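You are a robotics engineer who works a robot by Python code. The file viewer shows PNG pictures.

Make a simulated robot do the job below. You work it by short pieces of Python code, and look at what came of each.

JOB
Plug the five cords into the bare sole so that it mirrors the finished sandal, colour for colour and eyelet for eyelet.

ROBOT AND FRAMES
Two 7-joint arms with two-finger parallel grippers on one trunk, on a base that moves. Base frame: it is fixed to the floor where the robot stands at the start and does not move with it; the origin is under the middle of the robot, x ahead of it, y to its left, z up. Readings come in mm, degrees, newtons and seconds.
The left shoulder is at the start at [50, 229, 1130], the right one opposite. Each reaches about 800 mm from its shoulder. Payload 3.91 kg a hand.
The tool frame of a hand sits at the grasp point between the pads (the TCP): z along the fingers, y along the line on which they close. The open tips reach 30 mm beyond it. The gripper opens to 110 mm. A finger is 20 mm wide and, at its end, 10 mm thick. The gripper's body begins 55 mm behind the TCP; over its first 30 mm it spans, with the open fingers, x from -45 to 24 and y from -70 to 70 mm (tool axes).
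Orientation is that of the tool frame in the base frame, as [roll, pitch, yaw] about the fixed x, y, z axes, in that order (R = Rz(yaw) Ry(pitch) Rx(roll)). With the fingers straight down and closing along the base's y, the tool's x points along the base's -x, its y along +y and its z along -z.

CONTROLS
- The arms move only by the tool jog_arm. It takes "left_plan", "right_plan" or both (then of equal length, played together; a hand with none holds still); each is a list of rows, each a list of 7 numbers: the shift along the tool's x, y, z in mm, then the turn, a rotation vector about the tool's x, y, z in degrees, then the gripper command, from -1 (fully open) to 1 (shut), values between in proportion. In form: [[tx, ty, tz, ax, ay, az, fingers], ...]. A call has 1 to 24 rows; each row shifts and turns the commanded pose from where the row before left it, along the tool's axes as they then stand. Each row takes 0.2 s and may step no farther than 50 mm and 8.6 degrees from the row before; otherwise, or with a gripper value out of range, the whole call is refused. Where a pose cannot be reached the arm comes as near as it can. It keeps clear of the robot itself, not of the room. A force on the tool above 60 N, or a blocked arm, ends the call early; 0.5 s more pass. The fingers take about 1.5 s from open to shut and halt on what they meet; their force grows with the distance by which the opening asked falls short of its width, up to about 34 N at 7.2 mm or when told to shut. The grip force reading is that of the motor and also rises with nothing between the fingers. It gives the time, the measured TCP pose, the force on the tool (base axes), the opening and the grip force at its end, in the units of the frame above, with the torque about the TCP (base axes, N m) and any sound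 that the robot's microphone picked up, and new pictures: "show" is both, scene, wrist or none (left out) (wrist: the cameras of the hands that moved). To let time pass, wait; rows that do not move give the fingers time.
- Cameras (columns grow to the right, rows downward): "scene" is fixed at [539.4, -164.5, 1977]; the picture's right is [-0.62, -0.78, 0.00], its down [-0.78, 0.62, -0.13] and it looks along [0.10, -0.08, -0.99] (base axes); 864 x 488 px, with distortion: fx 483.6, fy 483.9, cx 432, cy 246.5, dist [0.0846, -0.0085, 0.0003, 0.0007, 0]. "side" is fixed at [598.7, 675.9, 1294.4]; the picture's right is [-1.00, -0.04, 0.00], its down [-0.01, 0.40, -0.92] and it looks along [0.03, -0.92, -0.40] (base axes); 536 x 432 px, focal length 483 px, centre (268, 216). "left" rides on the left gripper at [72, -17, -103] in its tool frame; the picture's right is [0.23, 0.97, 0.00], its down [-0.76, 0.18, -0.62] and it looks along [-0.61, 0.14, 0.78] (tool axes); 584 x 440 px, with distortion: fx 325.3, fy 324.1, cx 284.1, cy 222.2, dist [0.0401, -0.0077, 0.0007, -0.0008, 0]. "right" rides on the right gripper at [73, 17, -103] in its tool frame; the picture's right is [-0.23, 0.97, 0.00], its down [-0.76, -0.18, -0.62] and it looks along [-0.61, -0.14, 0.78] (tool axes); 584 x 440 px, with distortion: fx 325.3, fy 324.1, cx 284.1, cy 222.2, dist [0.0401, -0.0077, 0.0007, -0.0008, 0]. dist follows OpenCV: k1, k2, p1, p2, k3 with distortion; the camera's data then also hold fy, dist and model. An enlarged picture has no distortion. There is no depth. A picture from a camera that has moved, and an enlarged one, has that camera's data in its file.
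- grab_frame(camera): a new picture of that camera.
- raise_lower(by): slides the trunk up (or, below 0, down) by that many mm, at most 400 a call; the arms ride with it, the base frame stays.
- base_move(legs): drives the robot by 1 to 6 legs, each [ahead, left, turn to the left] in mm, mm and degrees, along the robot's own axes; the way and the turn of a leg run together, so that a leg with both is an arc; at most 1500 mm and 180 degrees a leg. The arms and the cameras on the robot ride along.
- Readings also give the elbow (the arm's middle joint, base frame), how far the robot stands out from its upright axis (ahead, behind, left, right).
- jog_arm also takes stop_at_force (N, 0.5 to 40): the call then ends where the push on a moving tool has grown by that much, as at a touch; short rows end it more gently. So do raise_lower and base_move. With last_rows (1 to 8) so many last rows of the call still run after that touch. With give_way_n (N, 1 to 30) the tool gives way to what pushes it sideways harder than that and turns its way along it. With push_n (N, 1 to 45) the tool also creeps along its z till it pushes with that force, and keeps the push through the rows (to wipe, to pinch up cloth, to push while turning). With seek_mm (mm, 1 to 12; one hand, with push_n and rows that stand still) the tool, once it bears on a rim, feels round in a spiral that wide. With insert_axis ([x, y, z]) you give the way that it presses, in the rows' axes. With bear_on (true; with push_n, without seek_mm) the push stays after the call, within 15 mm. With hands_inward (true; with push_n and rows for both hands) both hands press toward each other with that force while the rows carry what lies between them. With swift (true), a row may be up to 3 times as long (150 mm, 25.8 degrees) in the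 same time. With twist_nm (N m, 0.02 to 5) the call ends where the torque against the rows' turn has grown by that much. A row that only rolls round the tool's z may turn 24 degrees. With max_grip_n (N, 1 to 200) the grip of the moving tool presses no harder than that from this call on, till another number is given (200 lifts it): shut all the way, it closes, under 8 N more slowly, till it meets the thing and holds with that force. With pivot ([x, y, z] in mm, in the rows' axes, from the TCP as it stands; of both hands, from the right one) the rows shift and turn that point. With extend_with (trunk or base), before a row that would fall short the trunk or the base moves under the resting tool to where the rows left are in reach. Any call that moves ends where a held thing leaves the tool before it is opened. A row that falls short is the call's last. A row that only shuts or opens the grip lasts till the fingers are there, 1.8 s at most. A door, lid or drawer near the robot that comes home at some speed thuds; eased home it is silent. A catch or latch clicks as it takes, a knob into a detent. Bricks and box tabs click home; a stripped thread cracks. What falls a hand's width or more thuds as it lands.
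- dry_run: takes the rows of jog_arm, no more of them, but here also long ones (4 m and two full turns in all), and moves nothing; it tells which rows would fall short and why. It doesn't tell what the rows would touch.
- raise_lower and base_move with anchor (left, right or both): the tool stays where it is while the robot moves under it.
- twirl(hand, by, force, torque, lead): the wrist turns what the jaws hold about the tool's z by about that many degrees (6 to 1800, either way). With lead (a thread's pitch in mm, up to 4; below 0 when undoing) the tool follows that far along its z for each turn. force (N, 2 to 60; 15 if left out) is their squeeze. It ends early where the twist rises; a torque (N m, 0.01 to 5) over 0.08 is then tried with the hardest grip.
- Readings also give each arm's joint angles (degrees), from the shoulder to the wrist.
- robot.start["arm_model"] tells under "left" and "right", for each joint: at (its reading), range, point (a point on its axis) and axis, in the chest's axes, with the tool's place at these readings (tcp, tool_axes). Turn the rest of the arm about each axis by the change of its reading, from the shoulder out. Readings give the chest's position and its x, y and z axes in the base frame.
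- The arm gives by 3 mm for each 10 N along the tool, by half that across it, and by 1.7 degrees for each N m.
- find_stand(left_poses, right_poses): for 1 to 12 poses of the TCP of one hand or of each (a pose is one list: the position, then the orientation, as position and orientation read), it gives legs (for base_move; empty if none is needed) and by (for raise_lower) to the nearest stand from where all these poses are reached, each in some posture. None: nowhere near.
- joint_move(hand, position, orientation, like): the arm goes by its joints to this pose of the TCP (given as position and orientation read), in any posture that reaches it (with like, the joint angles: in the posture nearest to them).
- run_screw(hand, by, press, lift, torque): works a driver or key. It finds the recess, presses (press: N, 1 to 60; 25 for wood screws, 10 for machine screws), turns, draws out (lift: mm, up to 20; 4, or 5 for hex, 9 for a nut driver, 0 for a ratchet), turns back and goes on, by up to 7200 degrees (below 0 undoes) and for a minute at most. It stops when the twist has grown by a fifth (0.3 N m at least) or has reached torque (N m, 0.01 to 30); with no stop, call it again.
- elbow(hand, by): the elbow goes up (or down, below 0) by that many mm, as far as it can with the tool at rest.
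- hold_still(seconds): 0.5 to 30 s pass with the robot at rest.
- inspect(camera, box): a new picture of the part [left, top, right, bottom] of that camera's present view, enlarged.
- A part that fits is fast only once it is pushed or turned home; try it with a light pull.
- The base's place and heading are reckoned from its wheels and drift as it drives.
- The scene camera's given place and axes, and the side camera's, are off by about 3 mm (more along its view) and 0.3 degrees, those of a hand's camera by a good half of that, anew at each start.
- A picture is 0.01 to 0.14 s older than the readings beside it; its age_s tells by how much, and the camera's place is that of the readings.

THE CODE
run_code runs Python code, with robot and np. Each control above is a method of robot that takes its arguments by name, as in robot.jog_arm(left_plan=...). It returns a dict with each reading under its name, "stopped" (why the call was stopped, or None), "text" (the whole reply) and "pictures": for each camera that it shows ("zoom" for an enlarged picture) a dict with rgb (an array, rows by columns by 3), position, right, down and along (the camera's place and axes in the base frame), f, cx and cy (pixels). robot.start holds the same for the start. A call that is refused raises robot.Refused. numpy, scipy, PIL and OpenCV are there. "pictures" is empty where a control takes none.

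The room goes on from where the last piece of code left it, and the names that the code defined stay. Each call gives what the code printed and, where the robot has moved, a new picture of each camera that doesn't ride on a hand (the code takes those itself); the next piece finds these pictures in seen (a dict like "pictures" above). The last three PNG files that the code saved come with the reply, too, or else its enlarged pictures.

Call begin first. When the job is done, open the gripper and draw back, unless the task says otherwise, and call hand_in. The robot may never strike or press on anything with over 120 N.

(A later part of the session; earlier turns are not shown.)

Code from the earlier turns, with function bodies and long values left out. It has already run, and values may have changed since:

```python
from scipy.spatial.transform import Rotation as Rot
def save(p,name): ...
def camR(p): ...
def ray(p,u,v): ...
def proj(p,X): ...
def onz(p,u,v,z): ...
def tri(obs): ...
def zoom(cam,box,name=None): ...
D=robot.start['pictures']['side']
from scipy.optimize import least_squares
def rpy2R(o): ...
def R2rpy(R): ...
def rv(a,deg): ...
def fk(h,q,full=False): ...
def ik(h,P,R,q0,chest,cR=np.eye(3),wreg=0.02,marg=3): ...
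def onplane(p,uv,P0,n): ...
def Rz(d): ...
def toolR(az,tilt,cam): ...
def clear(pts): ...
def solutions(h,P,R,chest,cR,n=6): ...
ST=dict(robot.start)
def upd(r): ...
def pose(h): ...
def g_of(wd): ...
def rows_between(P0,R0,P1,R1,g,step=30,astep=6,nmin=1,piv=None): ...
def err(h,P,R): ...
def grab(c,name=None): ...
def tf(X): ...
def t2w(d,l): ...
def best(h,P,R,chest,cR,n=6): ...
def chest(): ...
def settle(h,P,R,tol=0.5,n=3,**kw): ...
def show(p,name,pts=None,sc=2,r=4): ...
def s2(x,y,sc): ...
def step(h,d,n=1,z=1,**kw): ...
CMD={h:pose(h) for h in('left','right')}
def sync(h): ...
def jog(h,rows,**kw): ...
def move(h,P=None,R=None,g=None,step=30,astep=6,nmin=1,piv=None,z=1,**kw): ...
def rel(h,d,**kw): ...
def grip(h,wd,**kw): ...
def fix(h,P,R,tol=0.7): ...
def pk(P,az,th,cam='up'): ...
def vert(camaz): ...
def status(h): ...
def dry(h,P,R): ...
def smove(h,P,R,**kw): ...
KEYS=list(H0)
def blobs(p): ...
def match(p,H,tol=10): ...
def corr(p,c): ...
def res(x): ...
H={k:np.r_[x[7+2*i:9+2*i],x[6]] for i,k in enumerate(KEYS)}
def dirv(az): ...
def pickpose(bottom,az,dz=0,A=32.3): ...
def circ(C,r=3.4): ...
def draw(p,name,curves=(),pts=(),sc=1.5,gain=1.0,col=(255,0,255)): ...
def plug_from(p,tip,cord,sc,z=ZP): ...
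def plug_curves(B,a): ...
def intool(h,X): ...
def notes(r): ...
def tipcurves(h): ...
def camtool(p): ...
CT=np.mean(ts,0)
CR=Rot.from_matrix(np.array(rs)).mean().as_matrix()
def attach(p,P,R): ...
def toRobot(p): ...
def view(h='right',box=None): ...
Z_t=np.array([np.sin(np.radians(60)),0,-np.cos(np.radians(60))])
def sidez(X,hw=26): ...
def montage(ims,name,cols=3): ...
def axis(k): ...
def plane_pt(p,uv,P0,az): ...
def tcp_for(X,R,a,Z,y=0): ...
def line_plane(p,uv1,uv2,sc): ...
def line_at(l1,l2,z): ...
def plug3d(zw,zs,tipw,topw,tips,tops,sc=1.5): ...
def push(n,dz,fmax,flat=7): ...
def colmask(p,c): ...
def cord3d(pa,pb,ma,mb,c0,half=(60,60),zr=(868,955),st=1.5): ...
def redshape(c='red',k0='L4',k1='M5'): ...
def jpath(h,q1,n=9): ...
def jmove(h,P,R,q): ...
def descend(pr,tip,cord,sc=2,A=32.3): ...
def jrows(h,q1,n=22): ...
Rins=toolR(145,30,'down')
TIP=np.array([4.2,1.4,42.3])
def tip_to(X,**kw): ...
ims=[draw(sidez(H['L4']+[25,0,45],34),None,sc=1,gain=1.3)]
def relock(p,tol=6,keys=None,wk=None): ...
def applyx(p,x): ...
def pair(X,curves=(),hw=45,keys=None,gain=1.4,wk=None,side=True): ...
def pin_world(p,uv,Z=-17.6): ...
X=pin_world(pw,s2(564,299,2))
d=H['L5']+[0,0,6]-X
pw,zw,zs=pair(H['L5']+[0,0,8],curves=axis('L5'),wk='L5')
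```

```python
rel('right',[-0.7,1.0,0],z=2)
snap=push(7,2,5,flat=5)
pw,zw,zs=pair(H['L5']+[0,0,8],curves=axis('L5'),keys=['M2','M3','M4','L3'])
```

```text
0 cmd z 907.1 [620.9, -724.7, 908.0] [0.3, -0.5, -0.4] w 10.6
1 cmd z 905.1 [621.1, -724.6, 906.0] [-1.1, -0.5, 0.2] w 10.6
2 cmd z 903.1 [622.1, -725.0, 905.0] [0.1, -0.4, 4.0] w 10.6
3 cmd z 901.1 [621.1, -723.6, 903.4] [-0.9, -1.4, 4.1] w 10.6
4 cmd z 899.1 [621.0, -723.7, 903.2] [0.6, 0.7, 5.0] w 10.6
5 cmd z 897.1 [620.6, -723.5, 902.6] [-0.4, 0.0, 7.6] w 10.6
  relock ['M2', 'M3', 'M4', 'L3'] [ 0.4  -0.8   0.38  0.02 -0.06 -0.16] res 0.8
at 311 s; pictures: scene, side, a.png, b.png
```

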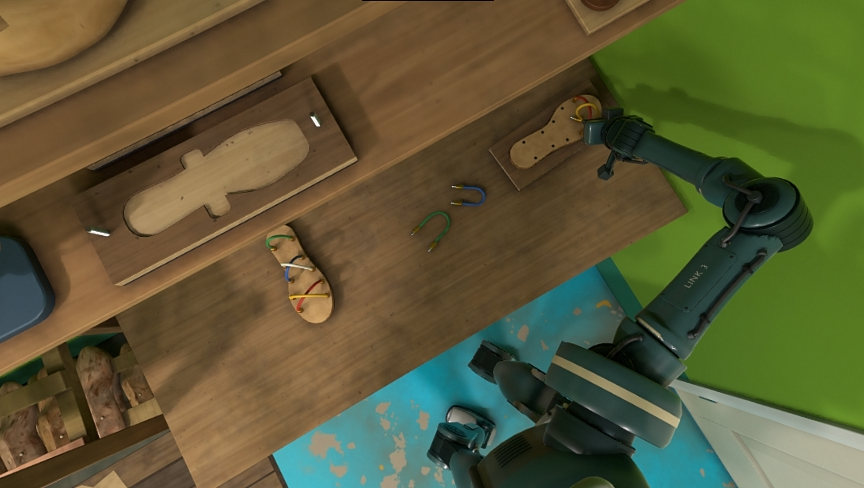

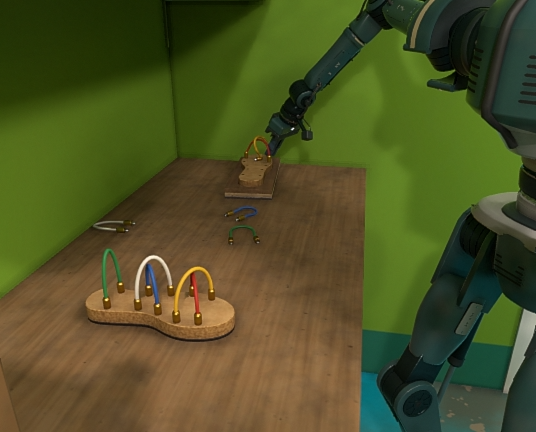

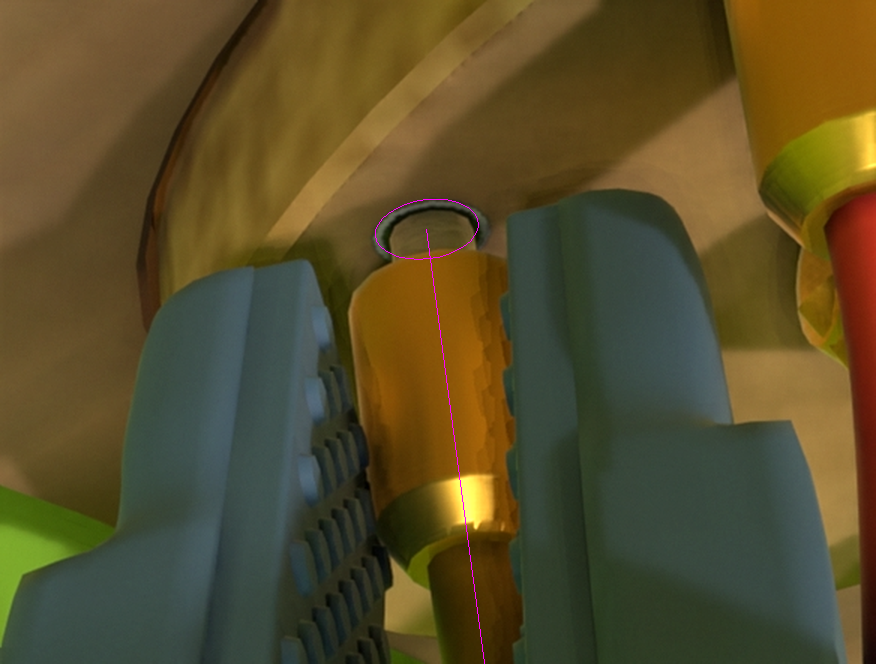

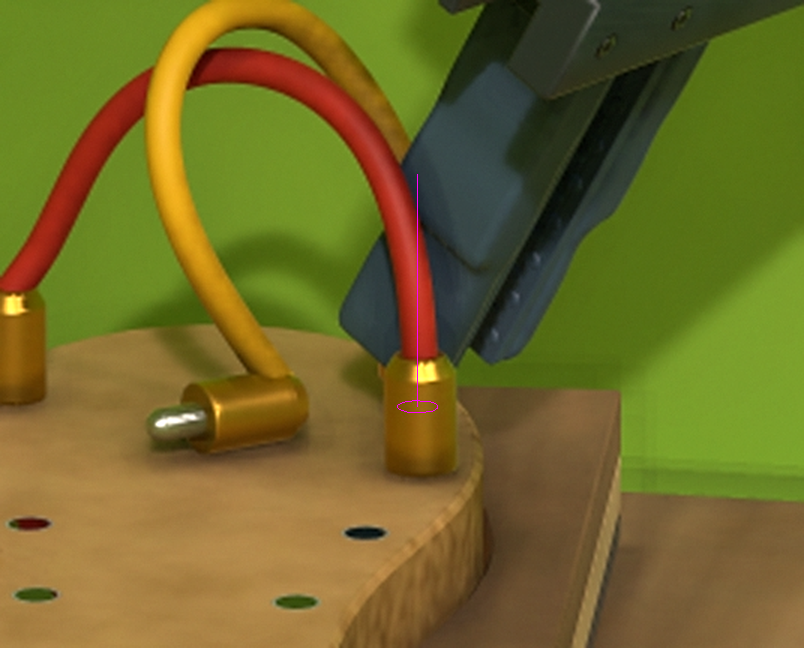

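```python
snap=push(8,1.5,18,flat=5)
assert snap
push(2,1.5,14)
zseat=ST['right_position'][2]
pw,zw,zs=pair(H['L5']+[0,0,8],curves=axis('L5'),keys=['M2','M3','M4','L3'],side=False)
def release_root(az,wd=17):
    z=ST['right_position'][2]
    move('right',[*CMD['right'][0][:2],z-0.5],step=2,z=1)
    rel('right',[0,0,4.5],step=1.5,z=3); print('pull',ST['right_position'],ST['right_force'])
    rel('right',[0,0,-3],step=1.5,z=1)
    grip('right',wd)
    rel('right',20*dirv(az)+[0,0,10],step=4,z=0); rel('right',20*dirv(az)+[0,0,45],step=8,z=2); status('right')
release_root(145)
pw=relock(view(),keys=['M1','L1','L2','M2','M3','M4','L3']); draw(pw,'b.png',sc=2,gain=1.4)
ps=sidez(H['L4']+[30,-10,35],30); draw(ps,'c.png',sc=1.5,gain=1.3)
```

```text
0 cmd z 895.6 [620.4, -723.1, 902.1] [-0.7, 1.9, 10.9] w 10.6
1 cmd z 894.1 [620.5, -723.0, 901.9] [-2.2, -0.3, 10.1] w 10.6
  >> heard: snap
2 cmd z 892.6 [622.0, -724.4, 899.3] [-0.6, 0.7, 10.2] w 10.6
0 cmd z 891.1 [619.4, -723.9, 897.2] [-1.6, 2.1, 10.5] w 10.6
1 cmd z 889.6 [619.3, -723.9, 897.0] [-1.7, 1.7, 13.0] w 10.6
  relock ['M2', 'M3', 'M4', 'L3'] [-0.58  0.08  0.06  0.07  0.04 -0.1 ] res 1.2
pull [621.3, -723.8, 900.1] [-0.3, 0.3, -1.9]
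right P [ 587.1 -699.4  952.6] o [-179.9, 29.7, 145.2] F [0.2, -0.4, -0.1] w 16.4 gf 0.0 
    q [49.0, 121.0, -97.0, 101.5, -112.2, 23.6, -117.0] elb(t) [ -75.  166. 1326.] t 323.8
  relock ['L2', 'M2', 'M3', 'M4', 'L3'] [ 0.47  0.44 -0.45  0.07  0.02 -0.03] res 0.5
at 324 s; pictures: scene, side, a.png, b.png, c.png
```

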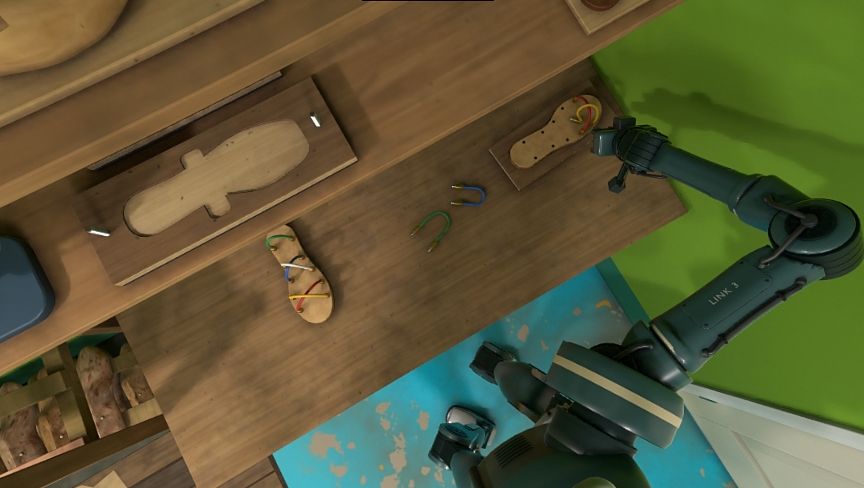

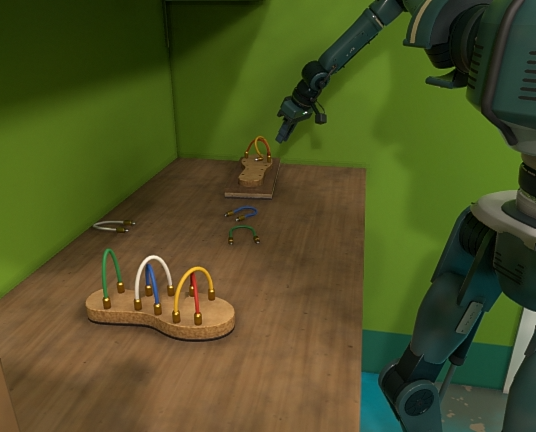

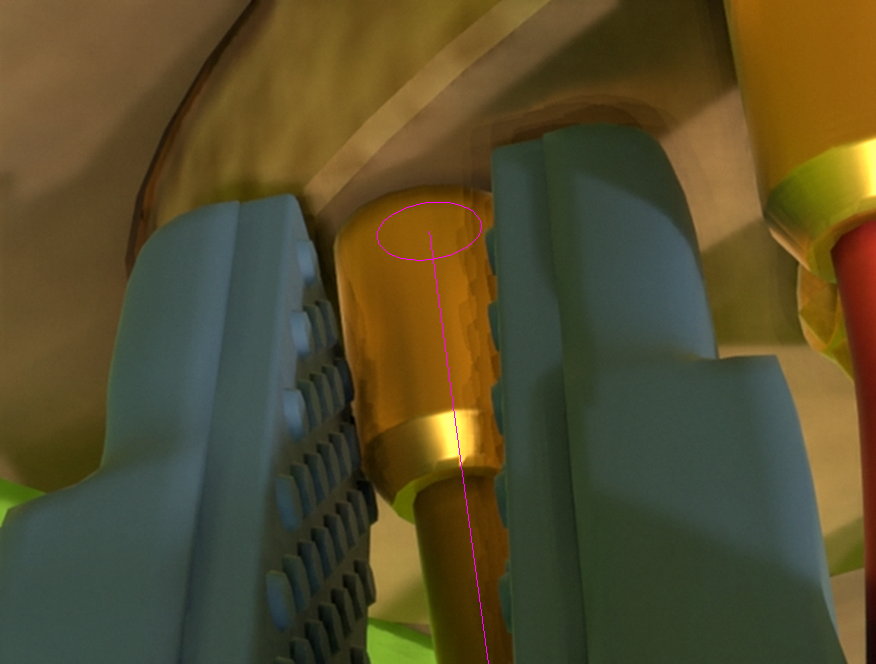

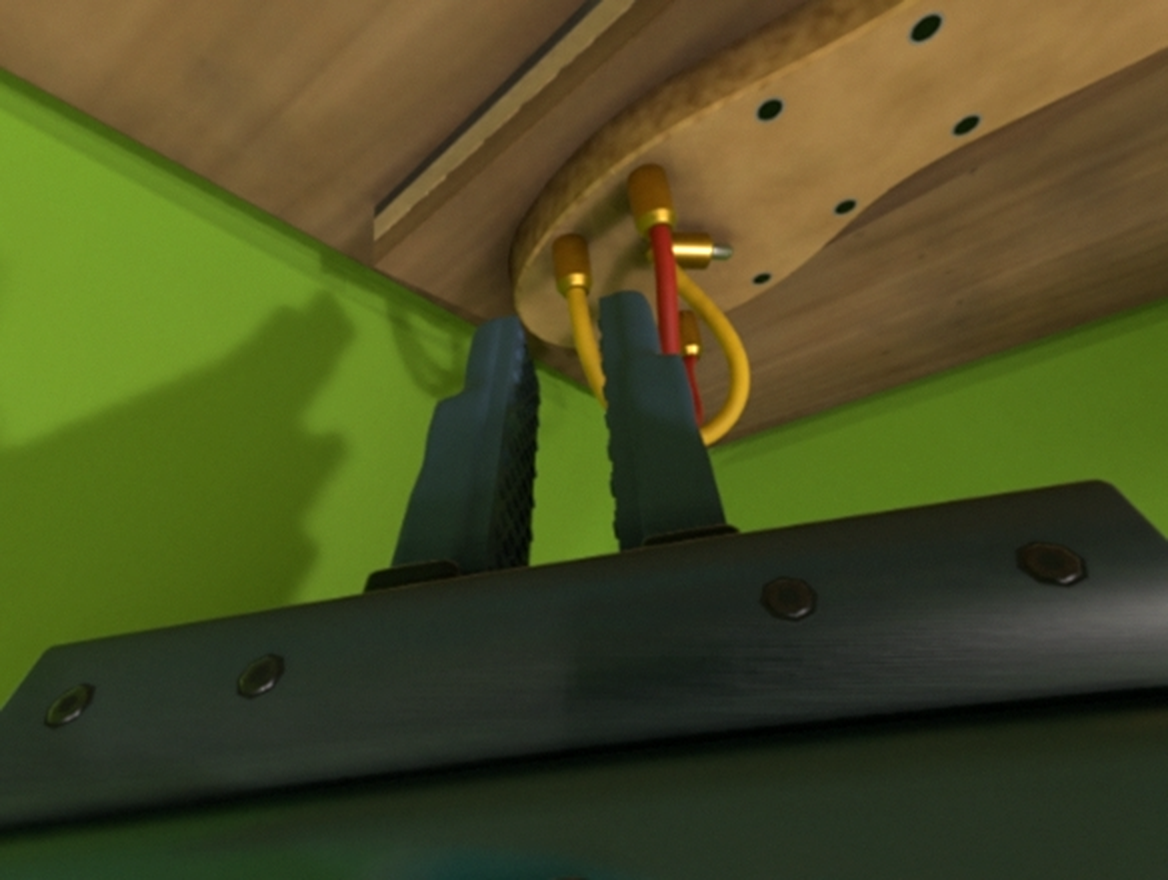

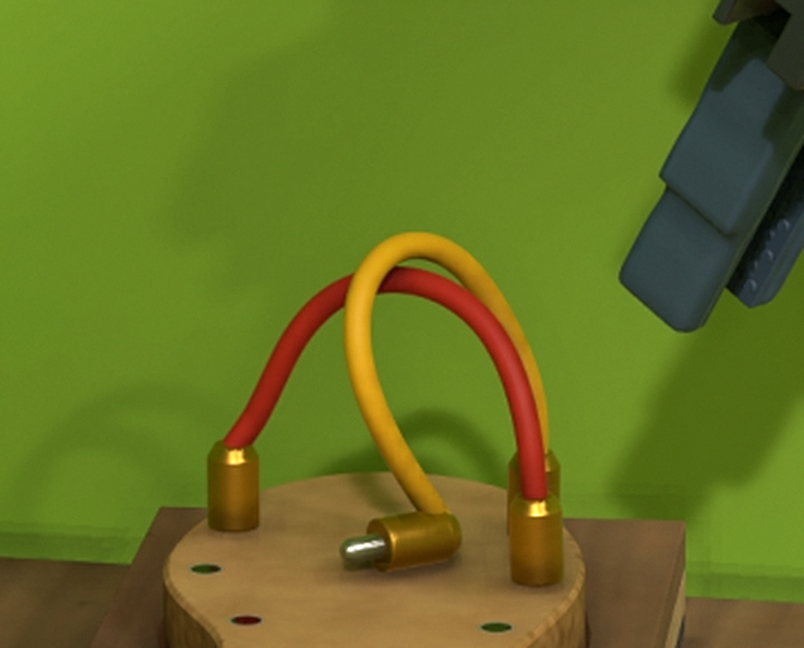

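```python
Rv=toolR(60,15,'down')
smove('right',[600,-670,1000],toolR(120,20,'down'),step=20,g=g_of(22),z=0)
smove('right',[672,-672,975],Rv,step=20,z=3); status('right')
pw=relock(view(),keys=['M1','L1','L2','M2','M3','M4','L3']); draw(pw,'a.png',sc=2,gain=1.4)
ps=sidez(H['L4']+[30,-10,25],24); draw(ps,'b.png',sc=1.5,gain=1.3)
```

```text
right P [ 674.8 -670.2  974.8] o [-179.9, 15.2, 60.2] F [0.2, 1.1, 0.0] w 21.6 gf 0.1 
    q [43.8, 94.4, -62.9, 69.9, -93.7, 81.0, -59.2] elb(t) [  36.  197. 1238.] t 328.2
  relock ['L2', 'M3', 'M4', 'L3'] [-0.2  -0.02  0.01 -0.02 -0.   -0.06] res 0.5
at 328 s; pictures: scene, side, a.png, b.png
```

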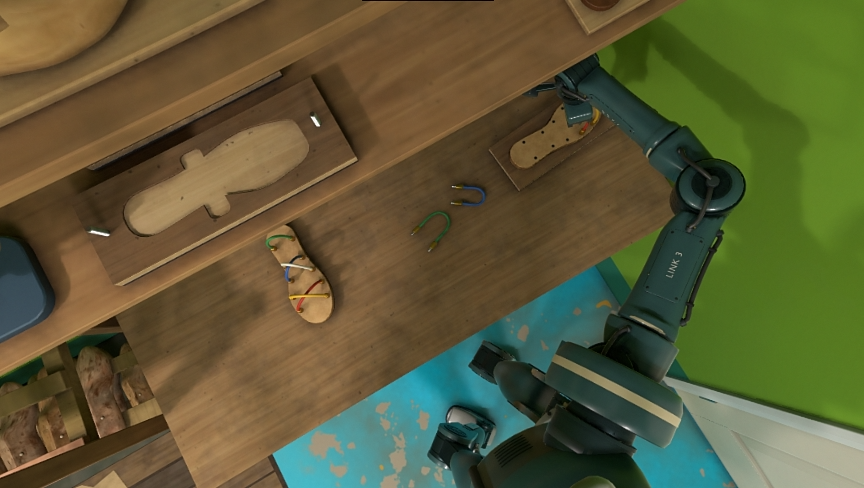

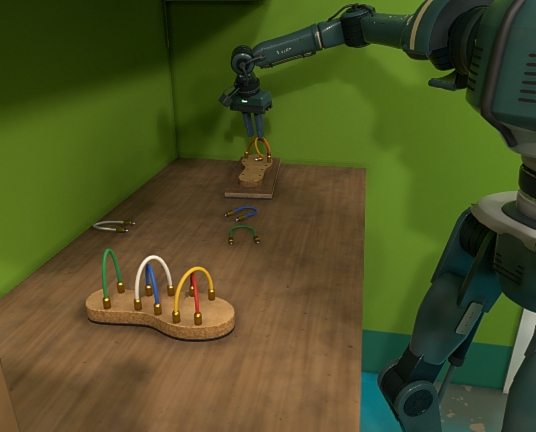

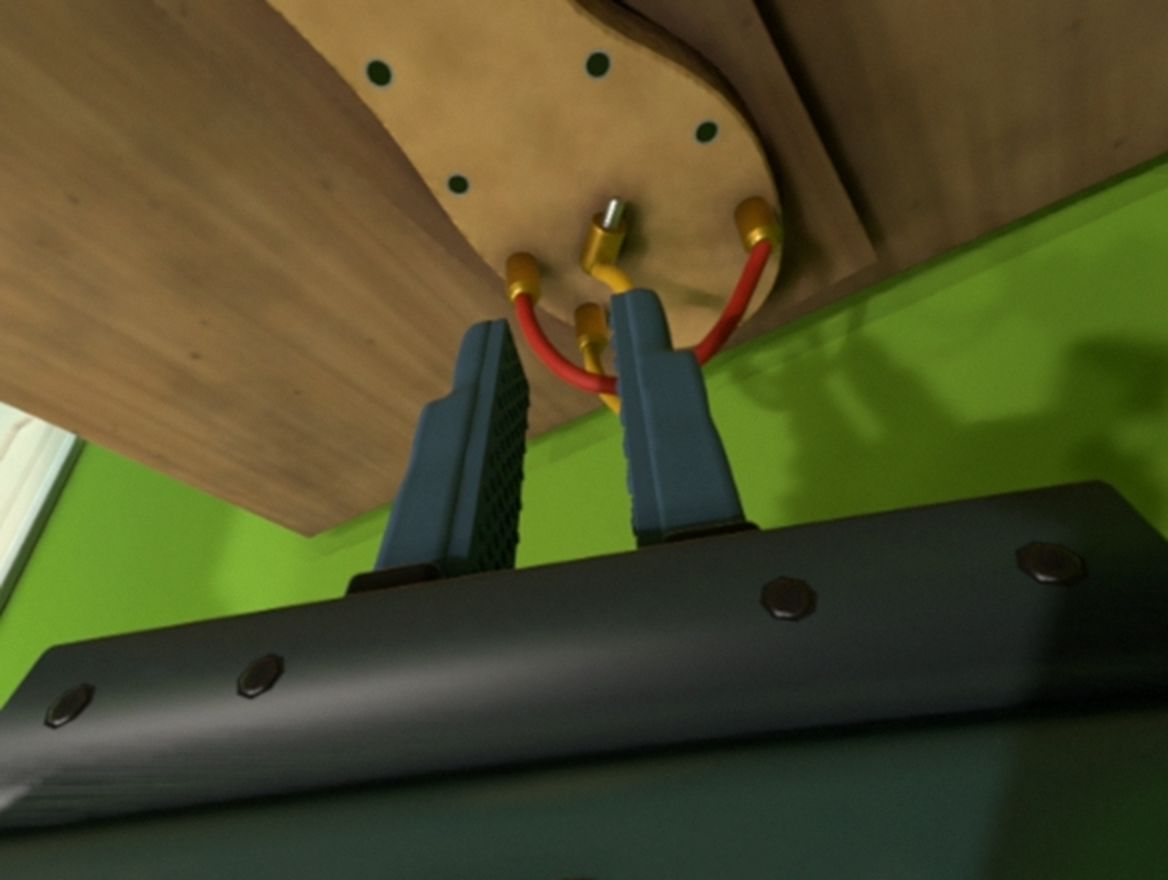

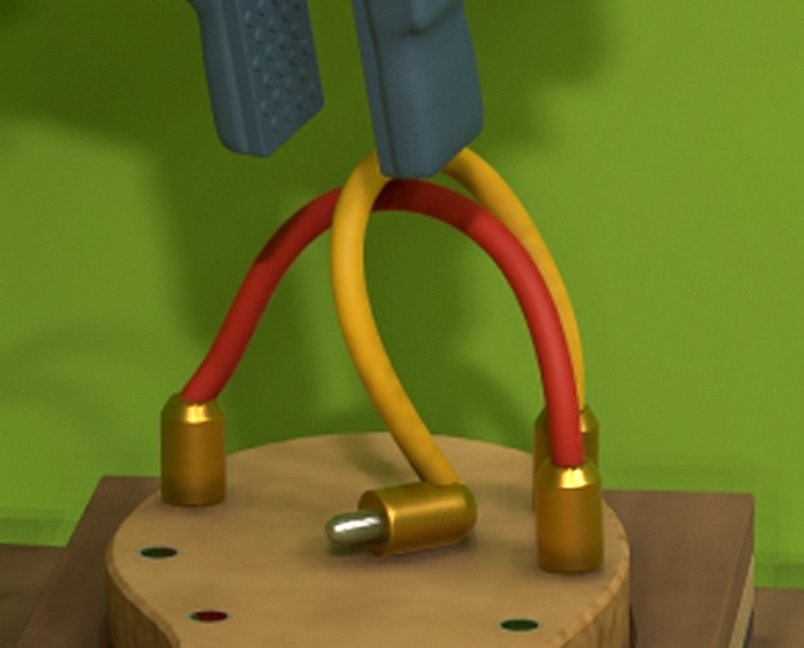

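```python
Tt,e=tri([(pw,*s2(616,205,2)),(ps,*s2(341,529,1.5))]); print('tip',Tt,e, onz(pw,*s2(616,205,2),870))
Pv=onz(pw,*s2(594,265,2),870); print('pivot',Pv,tri([(pw,*s2(594,265,2)),(ps,*s2(458,508,1.5))]))
Tt=onz(pw,*s2(616,205,2),870); a=(Tt-Pv)/np.linalg.norm(Tt-Pv); azp=np.degrees(np.arctan2(a[1],a[0])); print(azp,np.linalg.norm(Tt-Pv))
print('cord',tri([(pw,*s2(622,284,2)),(ps,*s2(385,395,1.5))]))
Rv=toolR(azp,15,'down')
C=Tt-9.5*a    # finger tip centre on the plug's axis
Pg=np.r_[C[:2],864+1.5+2.6]-30*Rv[:,2]; print(C,Pg)
smove('right',Pg+[0,0,55]+25*a,Rv,g=g_of(22),step=10,z=0)
move('right',Pg+[0,0,14]+25*a,Rv,step=8,z=0)
move('right',Pg+[0,0,14]+6*a,Rv,step=4,z=2); status('right')
pw,zw,zs=pair(C+[0,0,8],curves=plug_curves(Tt-7.5*a,a),keys=['L2','M2','M3','M4','L3'],hw=70)
```

```text
tip [ 675.89 -702.12  869.85] [0.04, 0.04] [ 675.98 -702.02  870.  ]
pivot [ 655.8  -714.64  870.  ] (array([ 655.59, -714.77,  869.95]), [0.18, 0.18])
32.04015044396003 23.801323107157778
cord (array([ 667.79, -711.87,  892.03]), [0.53, 0.53])
[ 667.93 -707.06  870.  ] [ 674.51 -702.94  897.08]
right P [ 680.7 -698.2  910.8] o [-179.8, 15.0, 32.3] F [0.0, -0.8, -0.9] w 21.6 gf 0.1 
    q [40.7, 80.6, -59.8, 44.1, -92.7, 82.0, -46.6] elb(t) [  75.  230. 1189.] t 332.8
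  relock ['L2', 'M2', 'M3', 'M4', 'L3'] [ 0.37  0.14 -0.77 -0.02 -0.03 -0.08] res 0.6
at 333 s; pictures: scene, side, a.png, b.png
```

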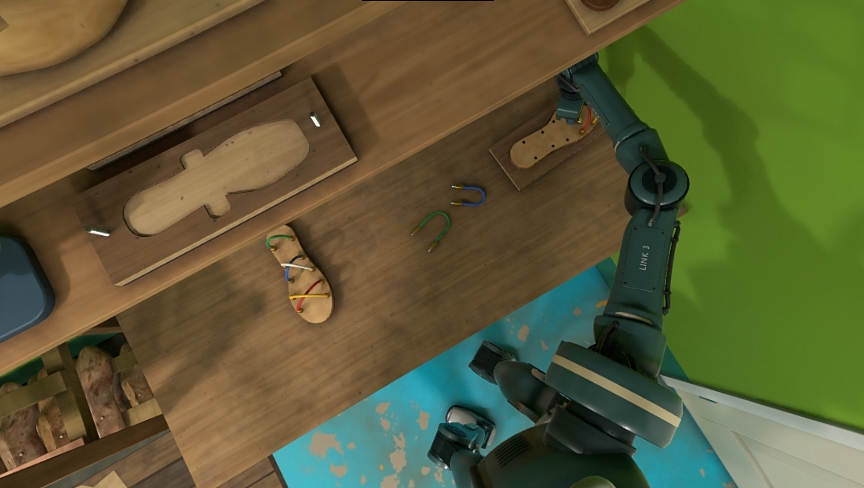

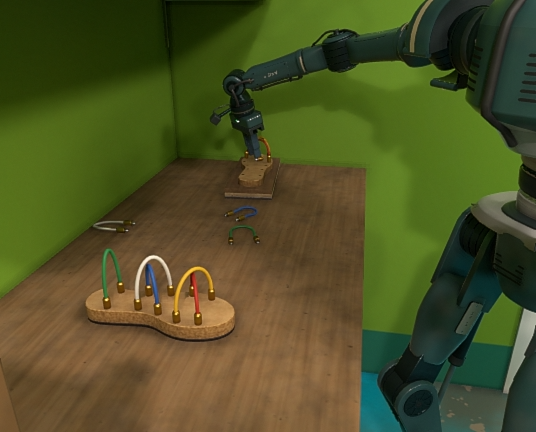

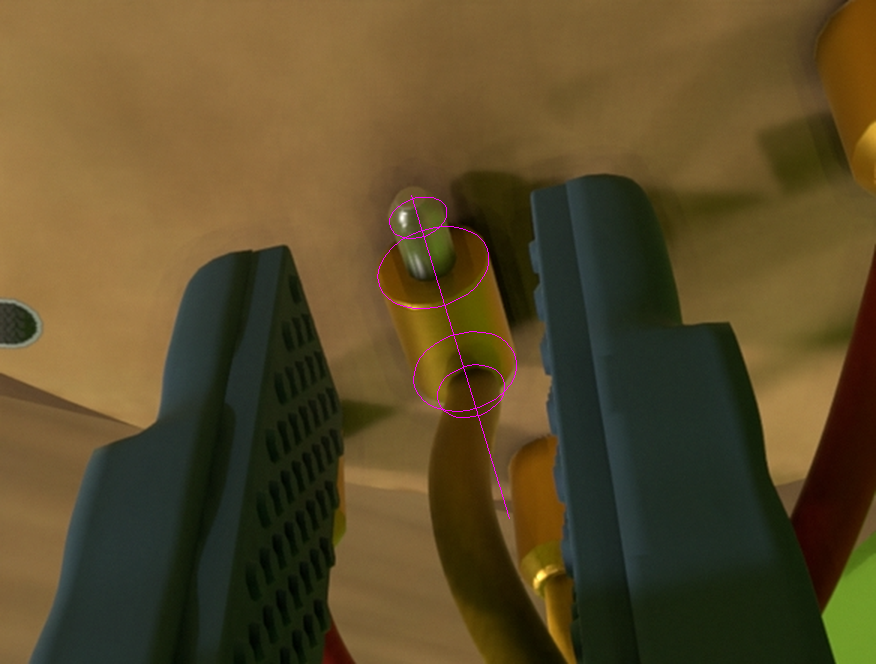

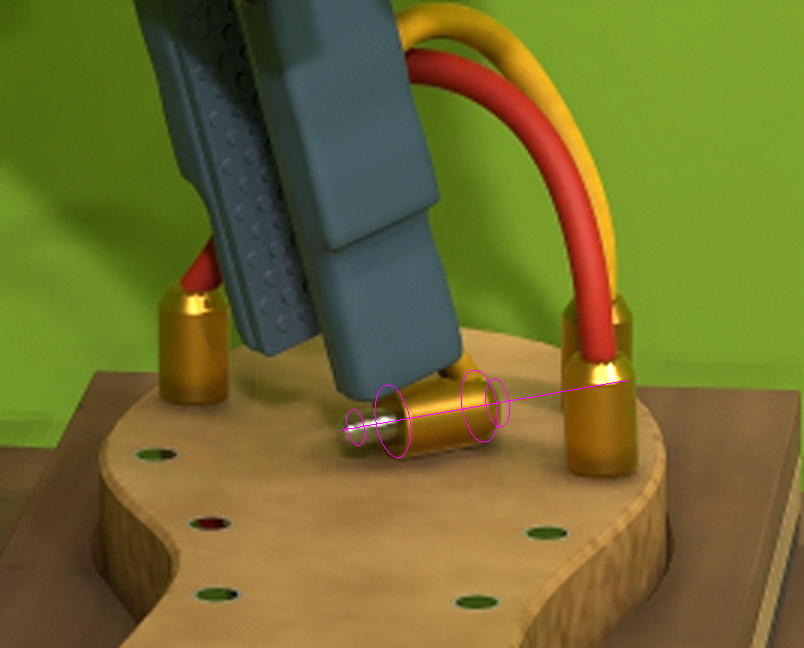

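```python
move('right',Pg+[0,0,2],Rv,step=3,z=1,stop_at_force=3); status('right')
grip('right',0); status('right')
P0,R0=CMD['right']; pvt=R0.T@(Pv-P0)
Rn=toolR(22,8,'down'); Pn=np.array([681,-697,873.])-Rn@pvt
rel('right',[0,0,3],z=0)
smove('right',Pn,Rn,step=4,astep=2,z=2); status('right')
rel('right',[0,0,-6],step=1.5,stop_at_force=2.5)
pw,zw,zs=pair(np.array([688,-695,880.]),keys=['L2','M2','M3','M4','L3'],hw=70)
```

```text
right P [ 675.9 -700.8  900.1] o [-179.8, 15.0, 32.3] F [0.1, 0.5, -0.1] w 21.6 gf 0.0 
    q [38.9, 80.1, -60.2, 43.3, -91.4, 80.1, -47.1] elb(t) [  75.  230. 1180.] t 334.3
right P [ 676.2 -701.5  902.9] o [179.9, 14.9, 32.1] F [0.1, 0.9, 7.1] w 4.7 gf 33.4 
    q [39.1, 80.4, -60.1, 43.5, -91.6, 80.4, -47.0] elb(t) [  72.  232. 1182.] t 335.5
right P [ 700.6 -688.9  904.2] o [-179.9, 8.1, 22.2] F [-0.7, 0.1, 0.4] w 4.7 gf 34.3 
    q [40.7, 78.6, -57.6, 40.1, -88.5, 79.1, -40.0] elb(t) [  80.  236. 1175.] t 337.9
  >> stopped in row 3 (right hand): touch
  relock ['L2', 'M2', 'M3', 'M4', 'L3'] [ 0.83  1.06 -1.89 -0.08 -0.13 -0.15] res 2.3
at 339 s; pictures: scene, side, a.png, b.png
```

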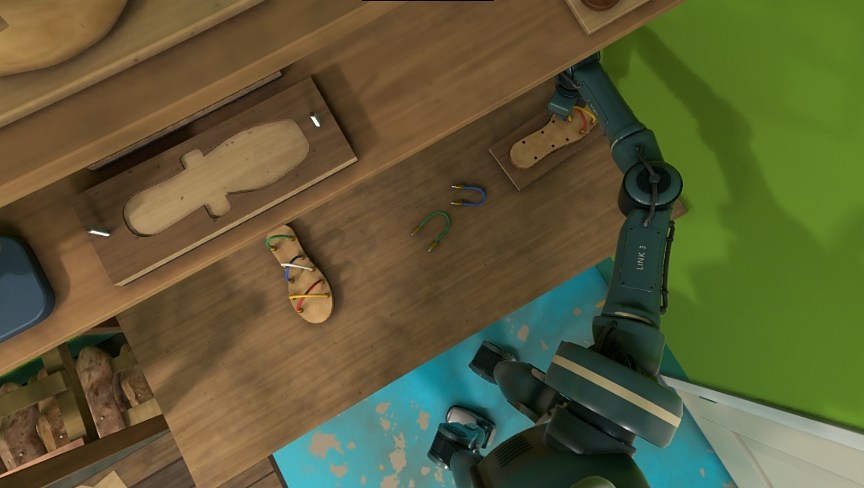

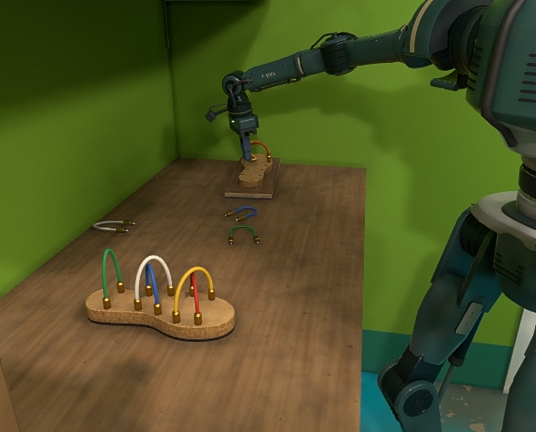

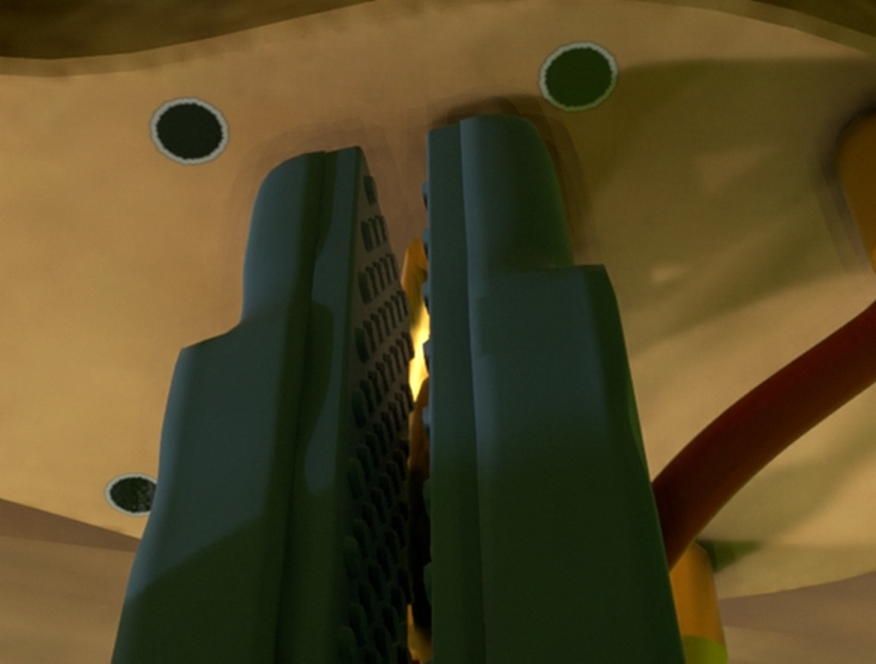

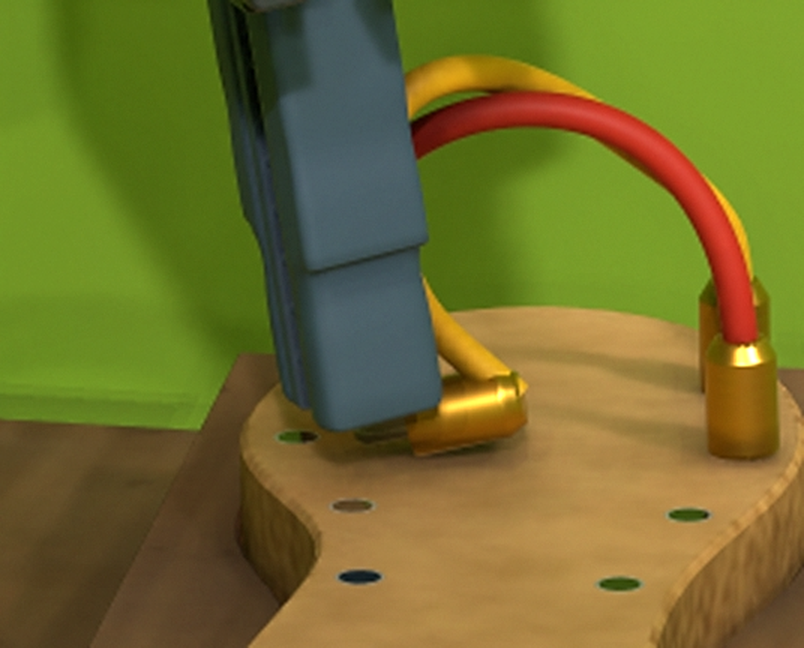

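```python
rel('right',[0,0,2.5],z=0)
smove('right',CMD['right'][0]+16*dirv(60),CMD['right'][1],step=3,z=2); status('right')
grip('right',22)
smove('right',CMD['right'][0]+[6,14,12],toolR(40,8,'down'),step=4,astep=4,z=0)
smove('right',CMD['right'][0]+[-10,25,45],toolR(70,15,'down'),step=8,z=0)
Rins=toolR(120,30,'down')
smove('right',[660,-660,945],Rins,step=10,z=3); status('right')
pw=relock(view(),keys=['M1','L1','L2','M2','M3','M4','L3']); draw(pw,'a.png',sc=2,gain=1.4)
ps=sidez(H['L4']+[40,-10,25],24); draw(ps,'b.png',sc=1.5,gain=1.3)
```

```text
right P [ 707.8 -675.9  906.3] o [-179.9, 8.1, 22.2] F [-0.4, -0.6, 0.2] w 4.7 gf 34.2 
    q [42.0, 78.1, -57.5, 42.0, -90.0, 79.9, -37.6] elb(t) [  83.  241. 1177.] t 341.1
right P [ 659.4 -659.6  944.6] o [-179.6, 30.1, 119.9] F [-0.4, 0.7, -0.8] w 21.7 gf 0.0 
    q [31.0, 106.8, -70.8, 96.6, -116.6, 48.2, -82.3] elb(t) [   4.  186. 1291.] t 348.1
  relock ['M2', 'M3', 'M4', 'L3'] [-0.49 -1.07  0.02  0.08  0.04  0.03] res 2.8
at 348 s; pictures: scene, side, a.png, b.png
```

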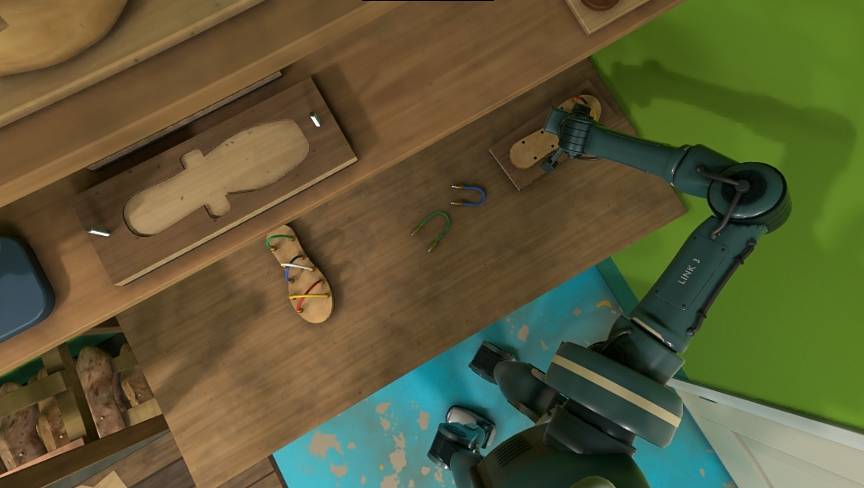

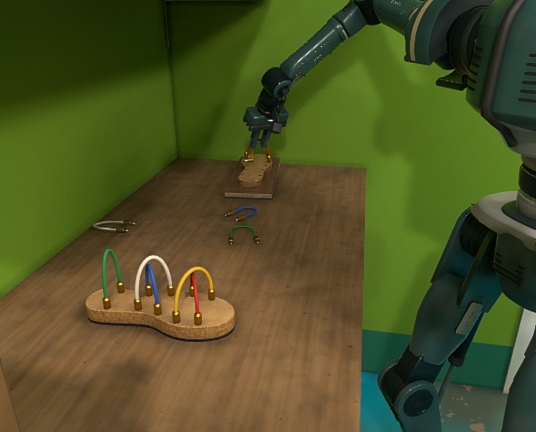

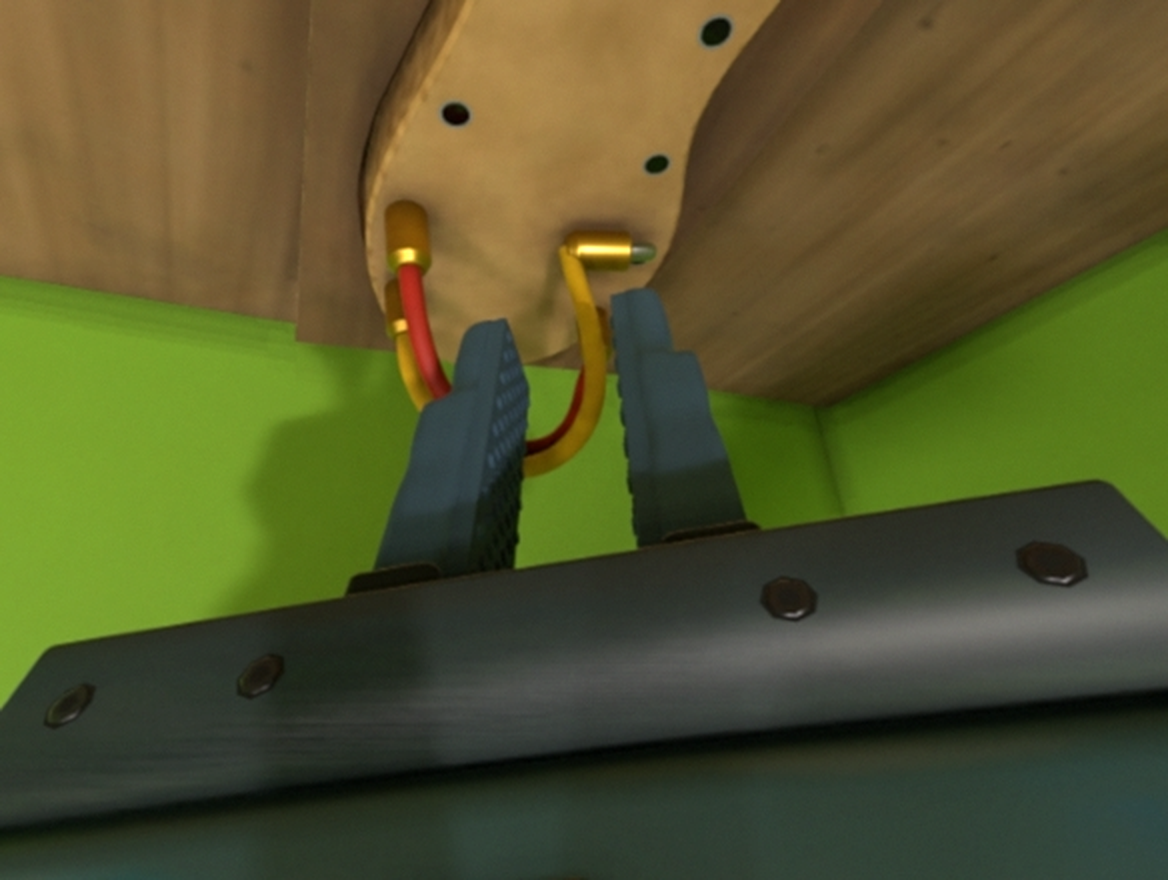

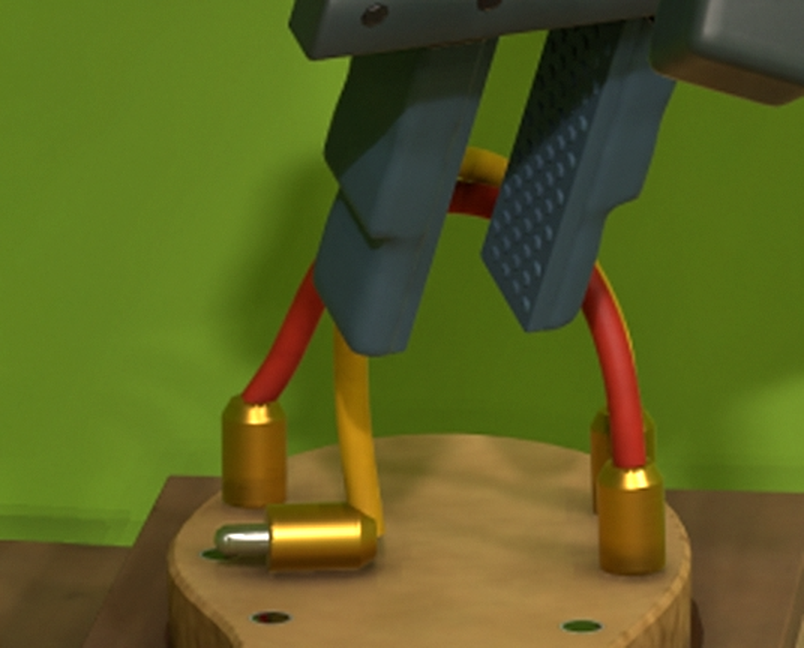

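```python
Pv=onz(pw,*s2(569,251,2),870); Tt=onz(pw,*s2(647,253,2),870); print(Pv,Tt,np.degrees(np.arctan2(*(Tt-Pv)[[1,0]])))
l1=line_plane(pw,(573,268),(589,320),2); l2=line_plane(ps,(364,500),(354,420),1.5)
print(line_at(l1,l2,870),line_at(l1,l2,880),line_at(l1,l2,890))
G=np.r_[line_at(l1,l2,880)[:2],864+12.5]; Pg=tcp_for(G,Rins,25.1,-16.5,1.2); print(Pg)
smove('right',Pg-30*Rins[:,2],Rins,step=8,z=0); move('right',Pg-14*Rins[:,2],Rins,step=5,z=2)
pw,zw,zs=pair(G,curves=[np.array([line_at(l1,l2,870),line_at(l1,l2,895)])],keys=['M2','M3','L3','L2'])
```

```text
[ 682.15 -699.19  870.  ] [ 706.22 -695.78  870.  ] 8.053293364678591
[ 682.9  -701.25  870.  ] [ 683.9  -700.32  880.  ] [ 684.89 -699.38  890.  ]
[ 674.61 -686.63  901.6 ]
  relock ['M2', 'M3', 'L3'] [-0.99 -1.23 -0.48 -0.   -0.02 -0.14] res 0.8
at 350 s; pictures: scene, side, a.png, b.png
```

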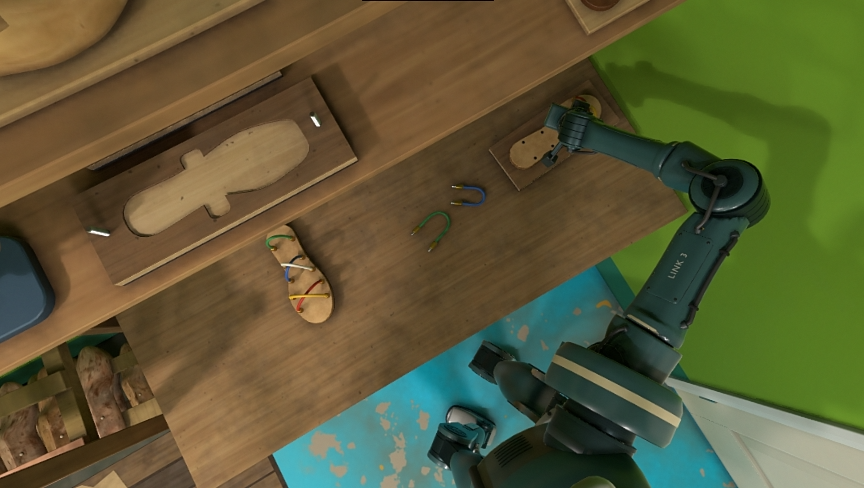

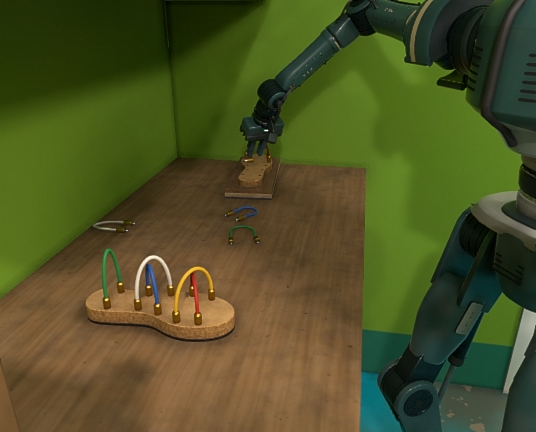

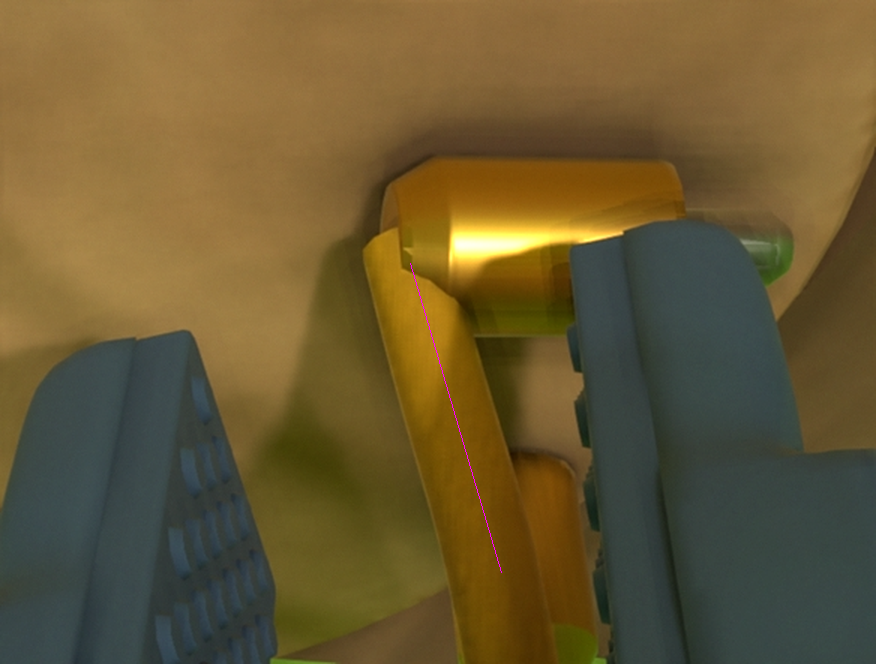

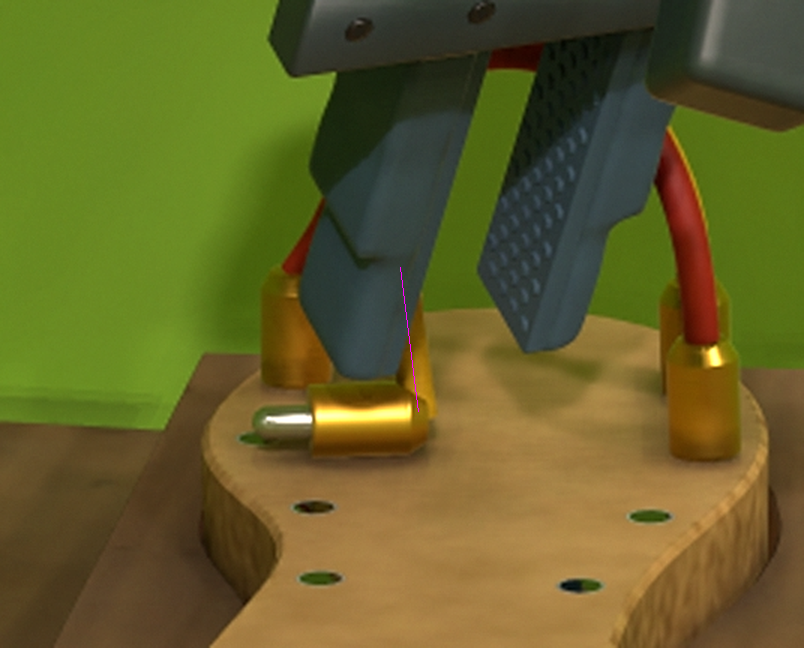

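```python
move('right',Pg,Rins,step=1.5,z=2,stop_at_force=2); status('right')
grip('right',0); status('right')
pw,zw,zs=pair(G,keys=['M2','M3','L3','L2'],side=False); draw(zw,'c.png',sc=1.2,gain=1.4)
d=H['M4']-Pv
rel('right',[0.2*d[0],0.2*d[1],15],step=4,z=0); rel('right',[0.8*d[0],0.8*d[1],14],step=4,z=5); status('right')
pw,zw,zs=pair(H['M4']+[0,0,16],curves=axis('M4'),keys=['M4','M2','M3','L3','L2'],wk='M4')
```

```text
right P [ 674.  -686.1  901.1] o [-179.6, 30.1, 119.8] F [-0.7, 0.4, 0.1] w 21.7 gf 0.0 
    q [28.9, 99.4, -72.8, 85.0, -116.3, 42.7, -85.3] elb(t) [  25.  192. 1261.] t 352.9
right P [ 673.8 -685.9  901.4] o [-179.7, 30.2, 120.3] F [0.0, 0.3, 1.9] w 4.8 gf 33.4 
    q [28.8, 99.6, -72.9, 85.2, -116.4, 42.3, -85.6] elb(t) [  25.  193. 1262.] t 353.9
  relock ['M2', 'M3', 'L3'] [-0.13  0.9  -0.59  0.06 -0.06 -0.09] res 0.8
right P [ 700.  -692.4  930.2] o [-179.7, 30.2, 120.4] F [0.7, -0.2, 0.4] w 4.8 gf 33.7 
    q [30.8, 98.8, -67.7, 80.9, -111.5, 47.2, -94.4] elb(t) [  27.  192. 1257.] t 357.5
  relock ['M4', 'M3'] [-1.   -0.65 -0.13 -0.    0.04 -0.1 ] res 0.7
at 358 s; pictures: scene, side, c.png, a.png, b.png
```

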